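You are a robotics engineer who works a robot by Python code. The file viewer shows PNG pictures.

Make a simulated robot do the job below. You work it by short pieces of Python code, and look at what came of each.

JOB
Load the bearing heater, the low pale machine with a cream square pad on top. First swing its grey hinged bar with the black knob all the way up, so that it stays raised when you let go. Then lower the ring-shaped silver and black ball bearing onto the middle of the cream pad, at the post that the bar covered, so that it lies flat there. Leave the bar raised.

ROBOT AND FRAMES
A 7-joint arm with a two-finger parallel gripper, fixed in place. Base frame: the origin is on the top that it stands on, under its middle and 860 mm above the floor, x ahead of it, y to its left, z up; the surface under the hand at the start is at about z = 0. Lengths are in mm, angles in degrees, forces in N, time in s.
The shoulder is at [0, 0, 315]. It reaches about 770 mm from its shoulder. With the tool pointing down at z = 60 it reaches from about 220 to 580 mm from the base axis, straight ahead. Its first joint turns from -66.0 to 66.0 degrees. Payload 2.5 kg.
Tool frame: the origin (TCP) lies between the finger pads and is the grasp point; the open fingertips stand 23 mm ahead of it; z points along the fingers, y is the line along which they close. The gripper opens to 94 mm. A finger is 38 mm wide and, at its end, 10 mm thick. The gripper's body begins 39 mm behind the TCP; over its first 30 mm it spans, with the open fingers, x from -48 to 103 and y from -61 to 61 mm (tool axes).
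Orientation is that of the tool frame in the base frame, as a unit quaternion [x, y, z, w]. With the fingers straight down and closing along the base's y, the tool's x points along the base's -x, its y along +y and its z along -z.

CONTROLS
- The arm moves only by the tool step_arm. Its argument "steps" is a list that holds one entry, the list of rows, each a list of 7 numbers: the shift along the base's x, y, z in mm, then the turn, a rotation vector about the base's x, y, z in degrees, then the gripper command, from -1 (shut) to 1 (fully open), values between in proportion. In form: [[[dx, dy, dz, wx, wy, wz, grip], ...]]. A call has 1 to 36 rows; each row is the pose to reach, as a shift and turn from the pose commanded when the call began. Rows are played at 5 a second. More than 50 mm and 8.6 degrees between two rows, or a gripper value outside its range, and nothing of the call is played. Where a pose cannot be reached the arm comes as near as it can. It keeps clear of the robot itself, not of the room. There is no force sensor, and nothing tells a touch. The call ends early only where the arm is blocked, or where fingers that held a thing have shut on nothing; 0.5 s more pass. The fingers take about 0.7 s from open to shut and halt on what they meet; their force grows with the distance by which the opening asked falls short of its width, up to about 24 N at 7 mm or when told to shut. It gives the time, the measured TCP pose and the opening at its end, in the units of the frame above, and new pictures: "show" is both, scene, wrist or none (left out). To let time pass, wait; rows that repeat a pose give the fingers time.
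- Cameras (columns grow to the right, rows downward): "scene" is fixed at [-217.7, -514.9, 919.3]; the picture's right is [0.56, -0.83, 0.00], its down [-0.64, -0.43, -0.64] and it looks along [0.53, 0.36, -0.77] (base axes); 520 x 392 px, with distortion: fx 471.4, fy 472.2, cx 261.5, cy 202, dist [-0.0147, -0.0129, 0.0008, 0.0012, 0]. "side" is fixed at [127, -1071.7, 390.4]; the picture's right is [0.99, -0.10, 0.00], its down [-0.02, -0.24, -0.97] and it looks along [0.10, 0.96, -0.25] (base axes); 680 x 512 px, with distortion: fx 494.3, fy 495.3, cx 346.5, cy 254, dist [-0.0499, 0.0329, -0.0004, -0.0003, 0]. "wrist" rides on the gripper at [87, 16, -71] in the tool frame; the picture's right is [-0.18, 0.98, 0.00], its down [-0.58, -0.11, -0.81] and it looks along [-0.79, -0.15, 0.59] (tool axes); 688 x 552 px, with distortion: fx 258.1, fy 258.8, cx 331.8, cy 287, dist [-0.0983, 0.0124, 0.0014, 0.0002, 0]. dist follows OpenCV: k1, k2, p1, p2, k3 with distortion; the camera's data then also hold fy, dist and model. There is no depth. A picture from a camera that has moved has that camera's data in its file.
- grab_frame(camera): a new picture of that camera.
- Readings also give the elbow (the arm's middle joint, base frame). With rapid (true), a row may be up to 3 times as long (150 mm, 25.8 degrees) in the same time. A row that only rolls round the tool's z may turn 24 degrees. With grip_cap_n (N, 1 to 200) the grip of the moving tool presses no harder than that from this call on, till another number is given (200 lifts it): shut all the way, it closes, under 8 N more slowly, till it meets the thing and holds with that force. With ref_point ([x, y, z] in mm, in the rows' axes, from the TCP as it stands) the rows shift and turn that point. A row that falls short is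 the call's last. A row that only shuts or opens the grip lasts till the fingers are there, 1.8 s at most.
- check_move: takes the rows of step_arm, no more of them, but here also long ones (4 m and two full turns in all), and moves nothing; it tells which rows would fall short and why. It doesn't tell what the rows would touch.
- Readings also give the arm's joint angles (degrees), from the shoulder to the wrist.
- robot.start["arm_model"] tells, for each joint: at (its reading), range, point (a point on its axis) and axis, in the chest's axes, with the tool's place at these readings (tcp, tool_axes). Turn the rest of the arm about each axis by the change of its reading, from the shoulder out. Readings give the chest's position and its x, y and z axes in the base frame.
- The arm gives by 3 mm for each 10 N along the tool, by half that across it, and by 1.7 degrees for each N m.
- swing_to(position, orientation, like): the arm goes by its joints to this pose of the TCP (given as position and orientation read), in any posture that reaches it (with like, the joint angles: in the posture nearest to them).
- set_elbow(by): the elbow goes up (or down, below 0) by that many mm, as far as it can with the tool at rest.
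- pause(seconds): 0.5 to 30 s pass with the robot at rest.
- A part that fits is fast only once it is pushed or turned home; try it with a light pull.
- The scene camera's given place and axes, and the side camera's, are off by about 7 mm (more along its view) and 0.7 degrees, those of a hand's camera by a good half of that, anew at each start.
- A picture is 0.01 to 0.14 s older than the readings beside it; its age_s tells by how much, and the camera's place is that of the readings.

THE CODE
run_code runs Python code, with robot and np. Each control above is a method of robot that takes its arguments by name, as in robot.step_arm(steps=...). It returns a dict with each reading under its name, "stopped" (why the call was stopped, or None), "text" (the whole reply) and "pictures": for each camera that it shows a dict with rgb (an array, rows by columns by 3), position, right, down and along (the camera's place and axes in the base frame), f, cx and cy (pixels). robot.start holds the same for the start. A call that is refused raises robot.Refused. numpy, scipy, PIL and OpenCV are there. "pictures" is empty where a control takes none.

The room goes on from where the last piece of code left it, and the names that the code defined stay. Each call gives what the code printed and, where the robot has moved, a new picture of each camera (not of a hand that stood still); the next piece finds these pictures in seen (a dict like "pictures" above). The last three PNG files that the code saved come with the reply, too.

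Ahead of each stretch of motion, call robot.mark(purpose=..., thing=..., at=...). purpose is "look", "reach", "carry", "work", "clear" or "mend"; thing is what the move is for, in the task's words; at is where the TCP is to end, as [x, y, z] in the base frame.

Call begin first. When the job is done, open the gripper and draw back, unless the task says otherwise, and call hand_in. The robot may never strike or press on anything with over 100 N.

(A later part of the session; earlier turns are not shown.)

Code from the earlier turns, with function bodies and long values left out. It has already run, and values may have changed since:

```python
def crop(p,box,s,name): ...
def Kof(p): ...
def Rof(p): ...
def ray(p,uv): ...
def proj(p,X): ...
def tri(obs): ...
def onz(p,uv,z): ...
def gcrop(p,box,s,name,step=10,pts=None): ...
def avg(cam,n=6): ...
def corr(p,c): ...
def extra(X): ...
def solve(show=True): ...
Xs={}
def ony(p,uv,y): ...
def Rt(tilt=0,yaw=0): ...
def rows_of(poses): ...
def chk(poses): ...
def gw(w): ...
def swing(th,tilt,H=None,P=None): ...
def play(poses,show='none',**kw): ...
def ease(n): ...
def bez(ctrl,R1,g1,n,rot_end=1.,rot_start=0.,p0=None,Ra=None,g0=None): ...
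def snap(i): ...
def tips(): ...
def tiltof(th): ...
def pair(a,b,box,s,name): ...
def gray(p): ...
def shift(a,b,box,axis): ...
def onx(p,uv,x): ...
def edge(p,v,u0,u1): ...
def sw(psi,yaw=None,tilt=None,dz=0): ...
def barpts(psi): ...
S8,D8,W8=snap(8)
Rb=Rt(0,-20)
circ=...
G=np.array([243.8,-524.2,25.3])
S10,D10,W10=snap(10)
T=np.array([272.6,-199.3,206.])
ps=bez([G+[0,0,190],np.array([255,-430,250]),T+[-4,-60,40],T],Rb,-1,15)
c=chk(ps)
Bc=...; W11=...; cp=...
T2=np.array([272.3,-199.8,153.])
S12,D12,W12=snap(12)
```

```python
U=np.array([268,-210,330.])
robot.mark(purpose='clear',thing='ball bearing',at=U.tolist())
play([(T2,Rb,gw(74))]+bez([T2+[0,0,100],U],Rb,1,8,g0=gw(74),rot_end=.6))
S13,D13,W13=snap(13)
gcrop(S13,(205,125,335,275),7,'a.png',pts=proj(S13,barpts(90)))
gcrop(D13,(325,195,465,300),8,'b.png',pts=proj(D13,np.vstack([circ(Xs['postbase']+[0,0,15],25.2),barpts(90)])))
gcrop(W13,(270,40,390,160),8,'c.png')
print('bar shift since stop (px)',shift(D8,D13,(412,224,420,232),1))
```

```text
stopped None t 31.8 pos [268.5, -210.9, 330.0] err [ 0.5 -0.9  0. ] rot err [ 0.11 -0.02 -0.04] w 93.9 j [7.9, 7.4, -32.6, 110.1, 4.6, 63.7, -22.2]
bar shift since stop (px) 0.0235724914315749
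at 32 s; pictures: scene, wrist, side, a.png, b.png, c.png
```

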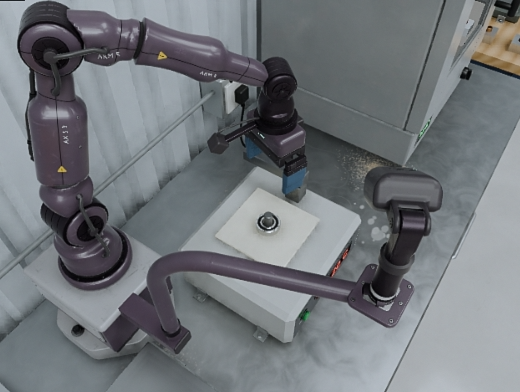

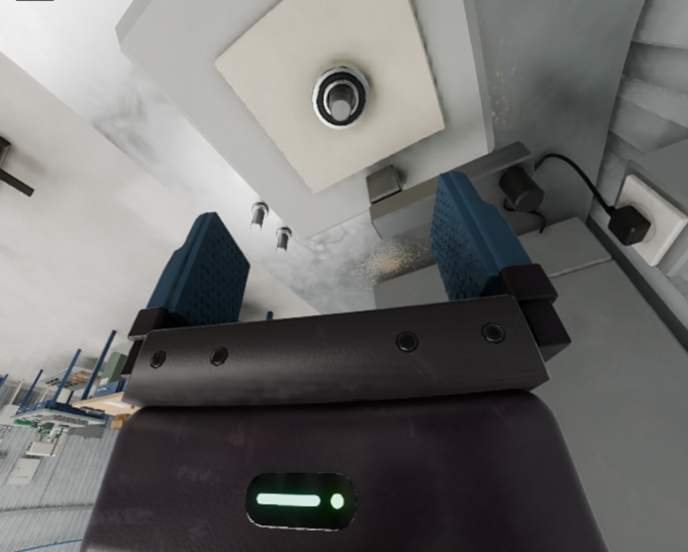

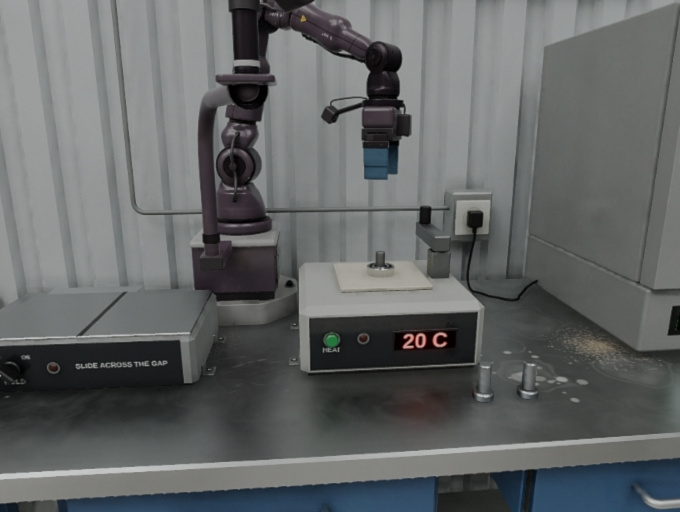

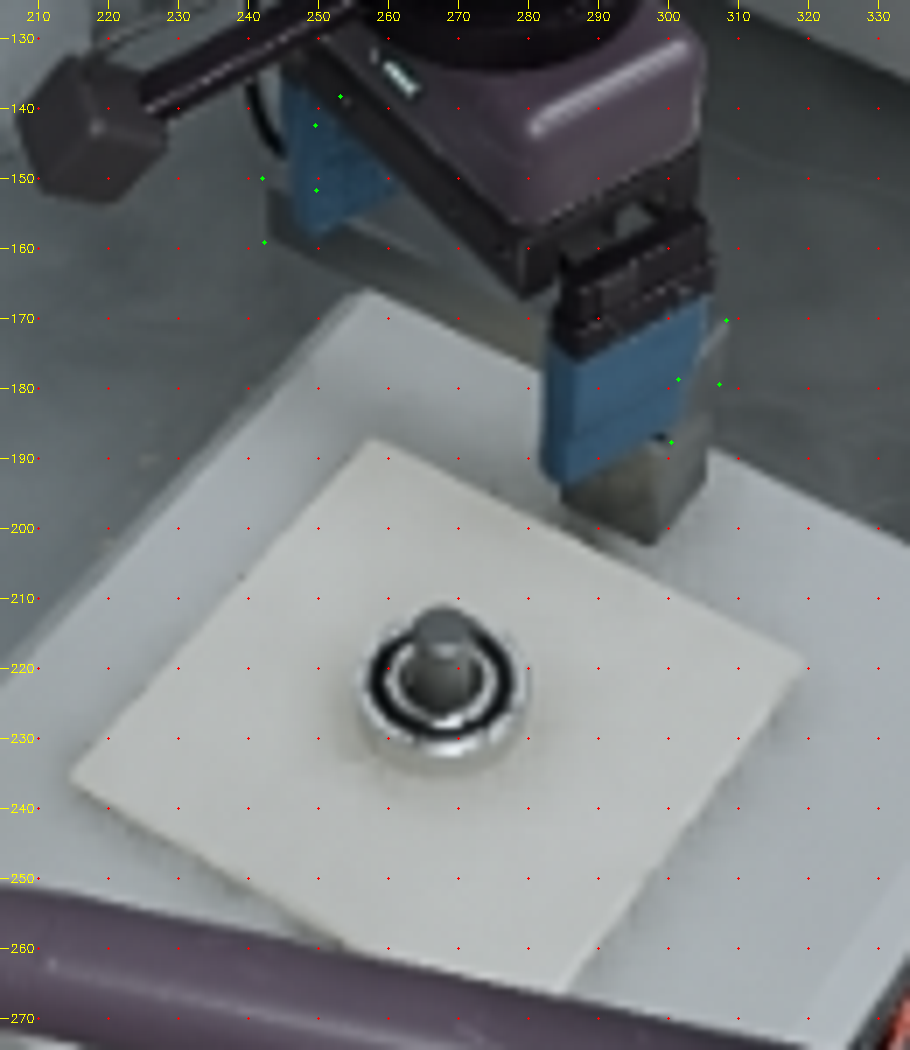

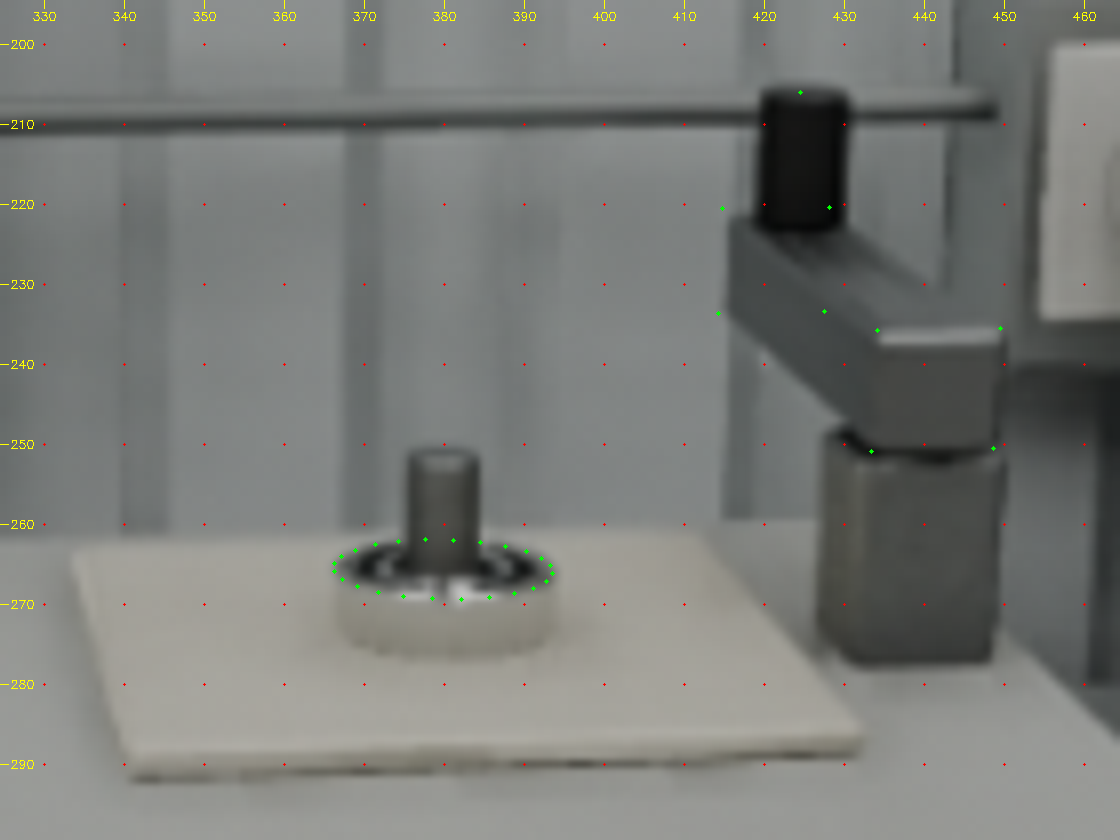

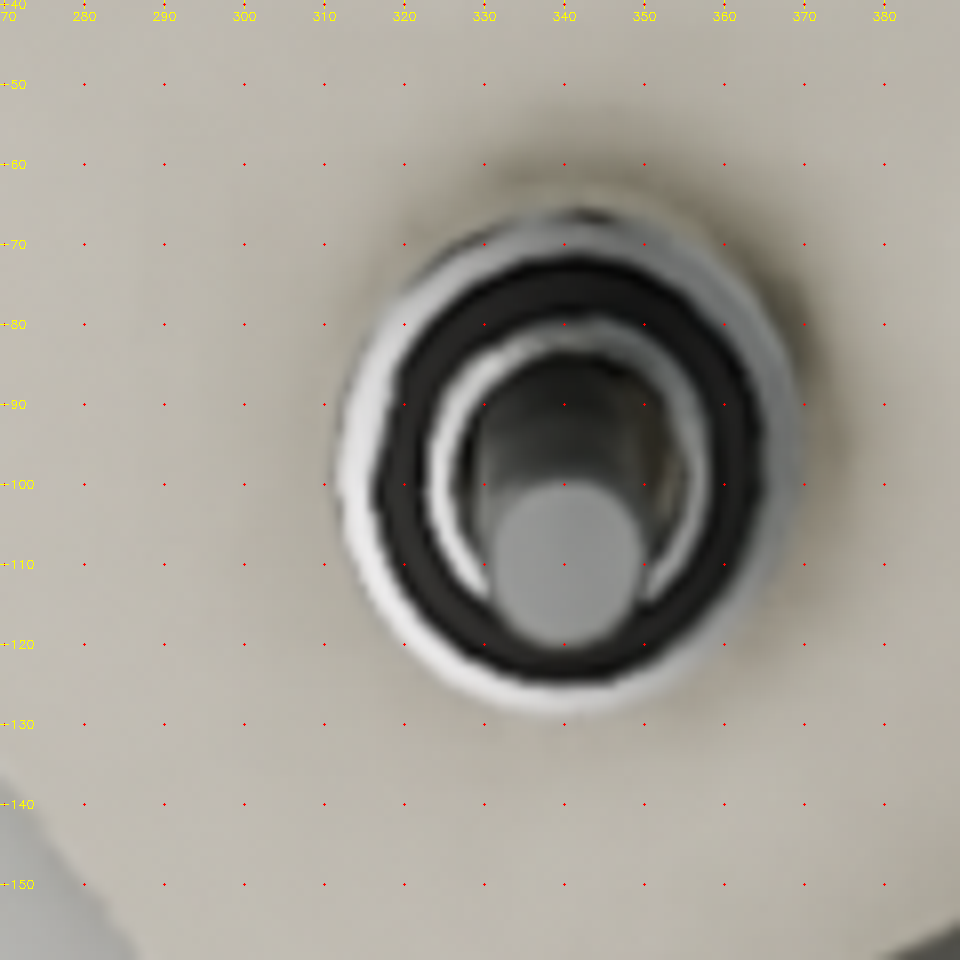

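Request:
hand_in()

```text
Handed in.
```

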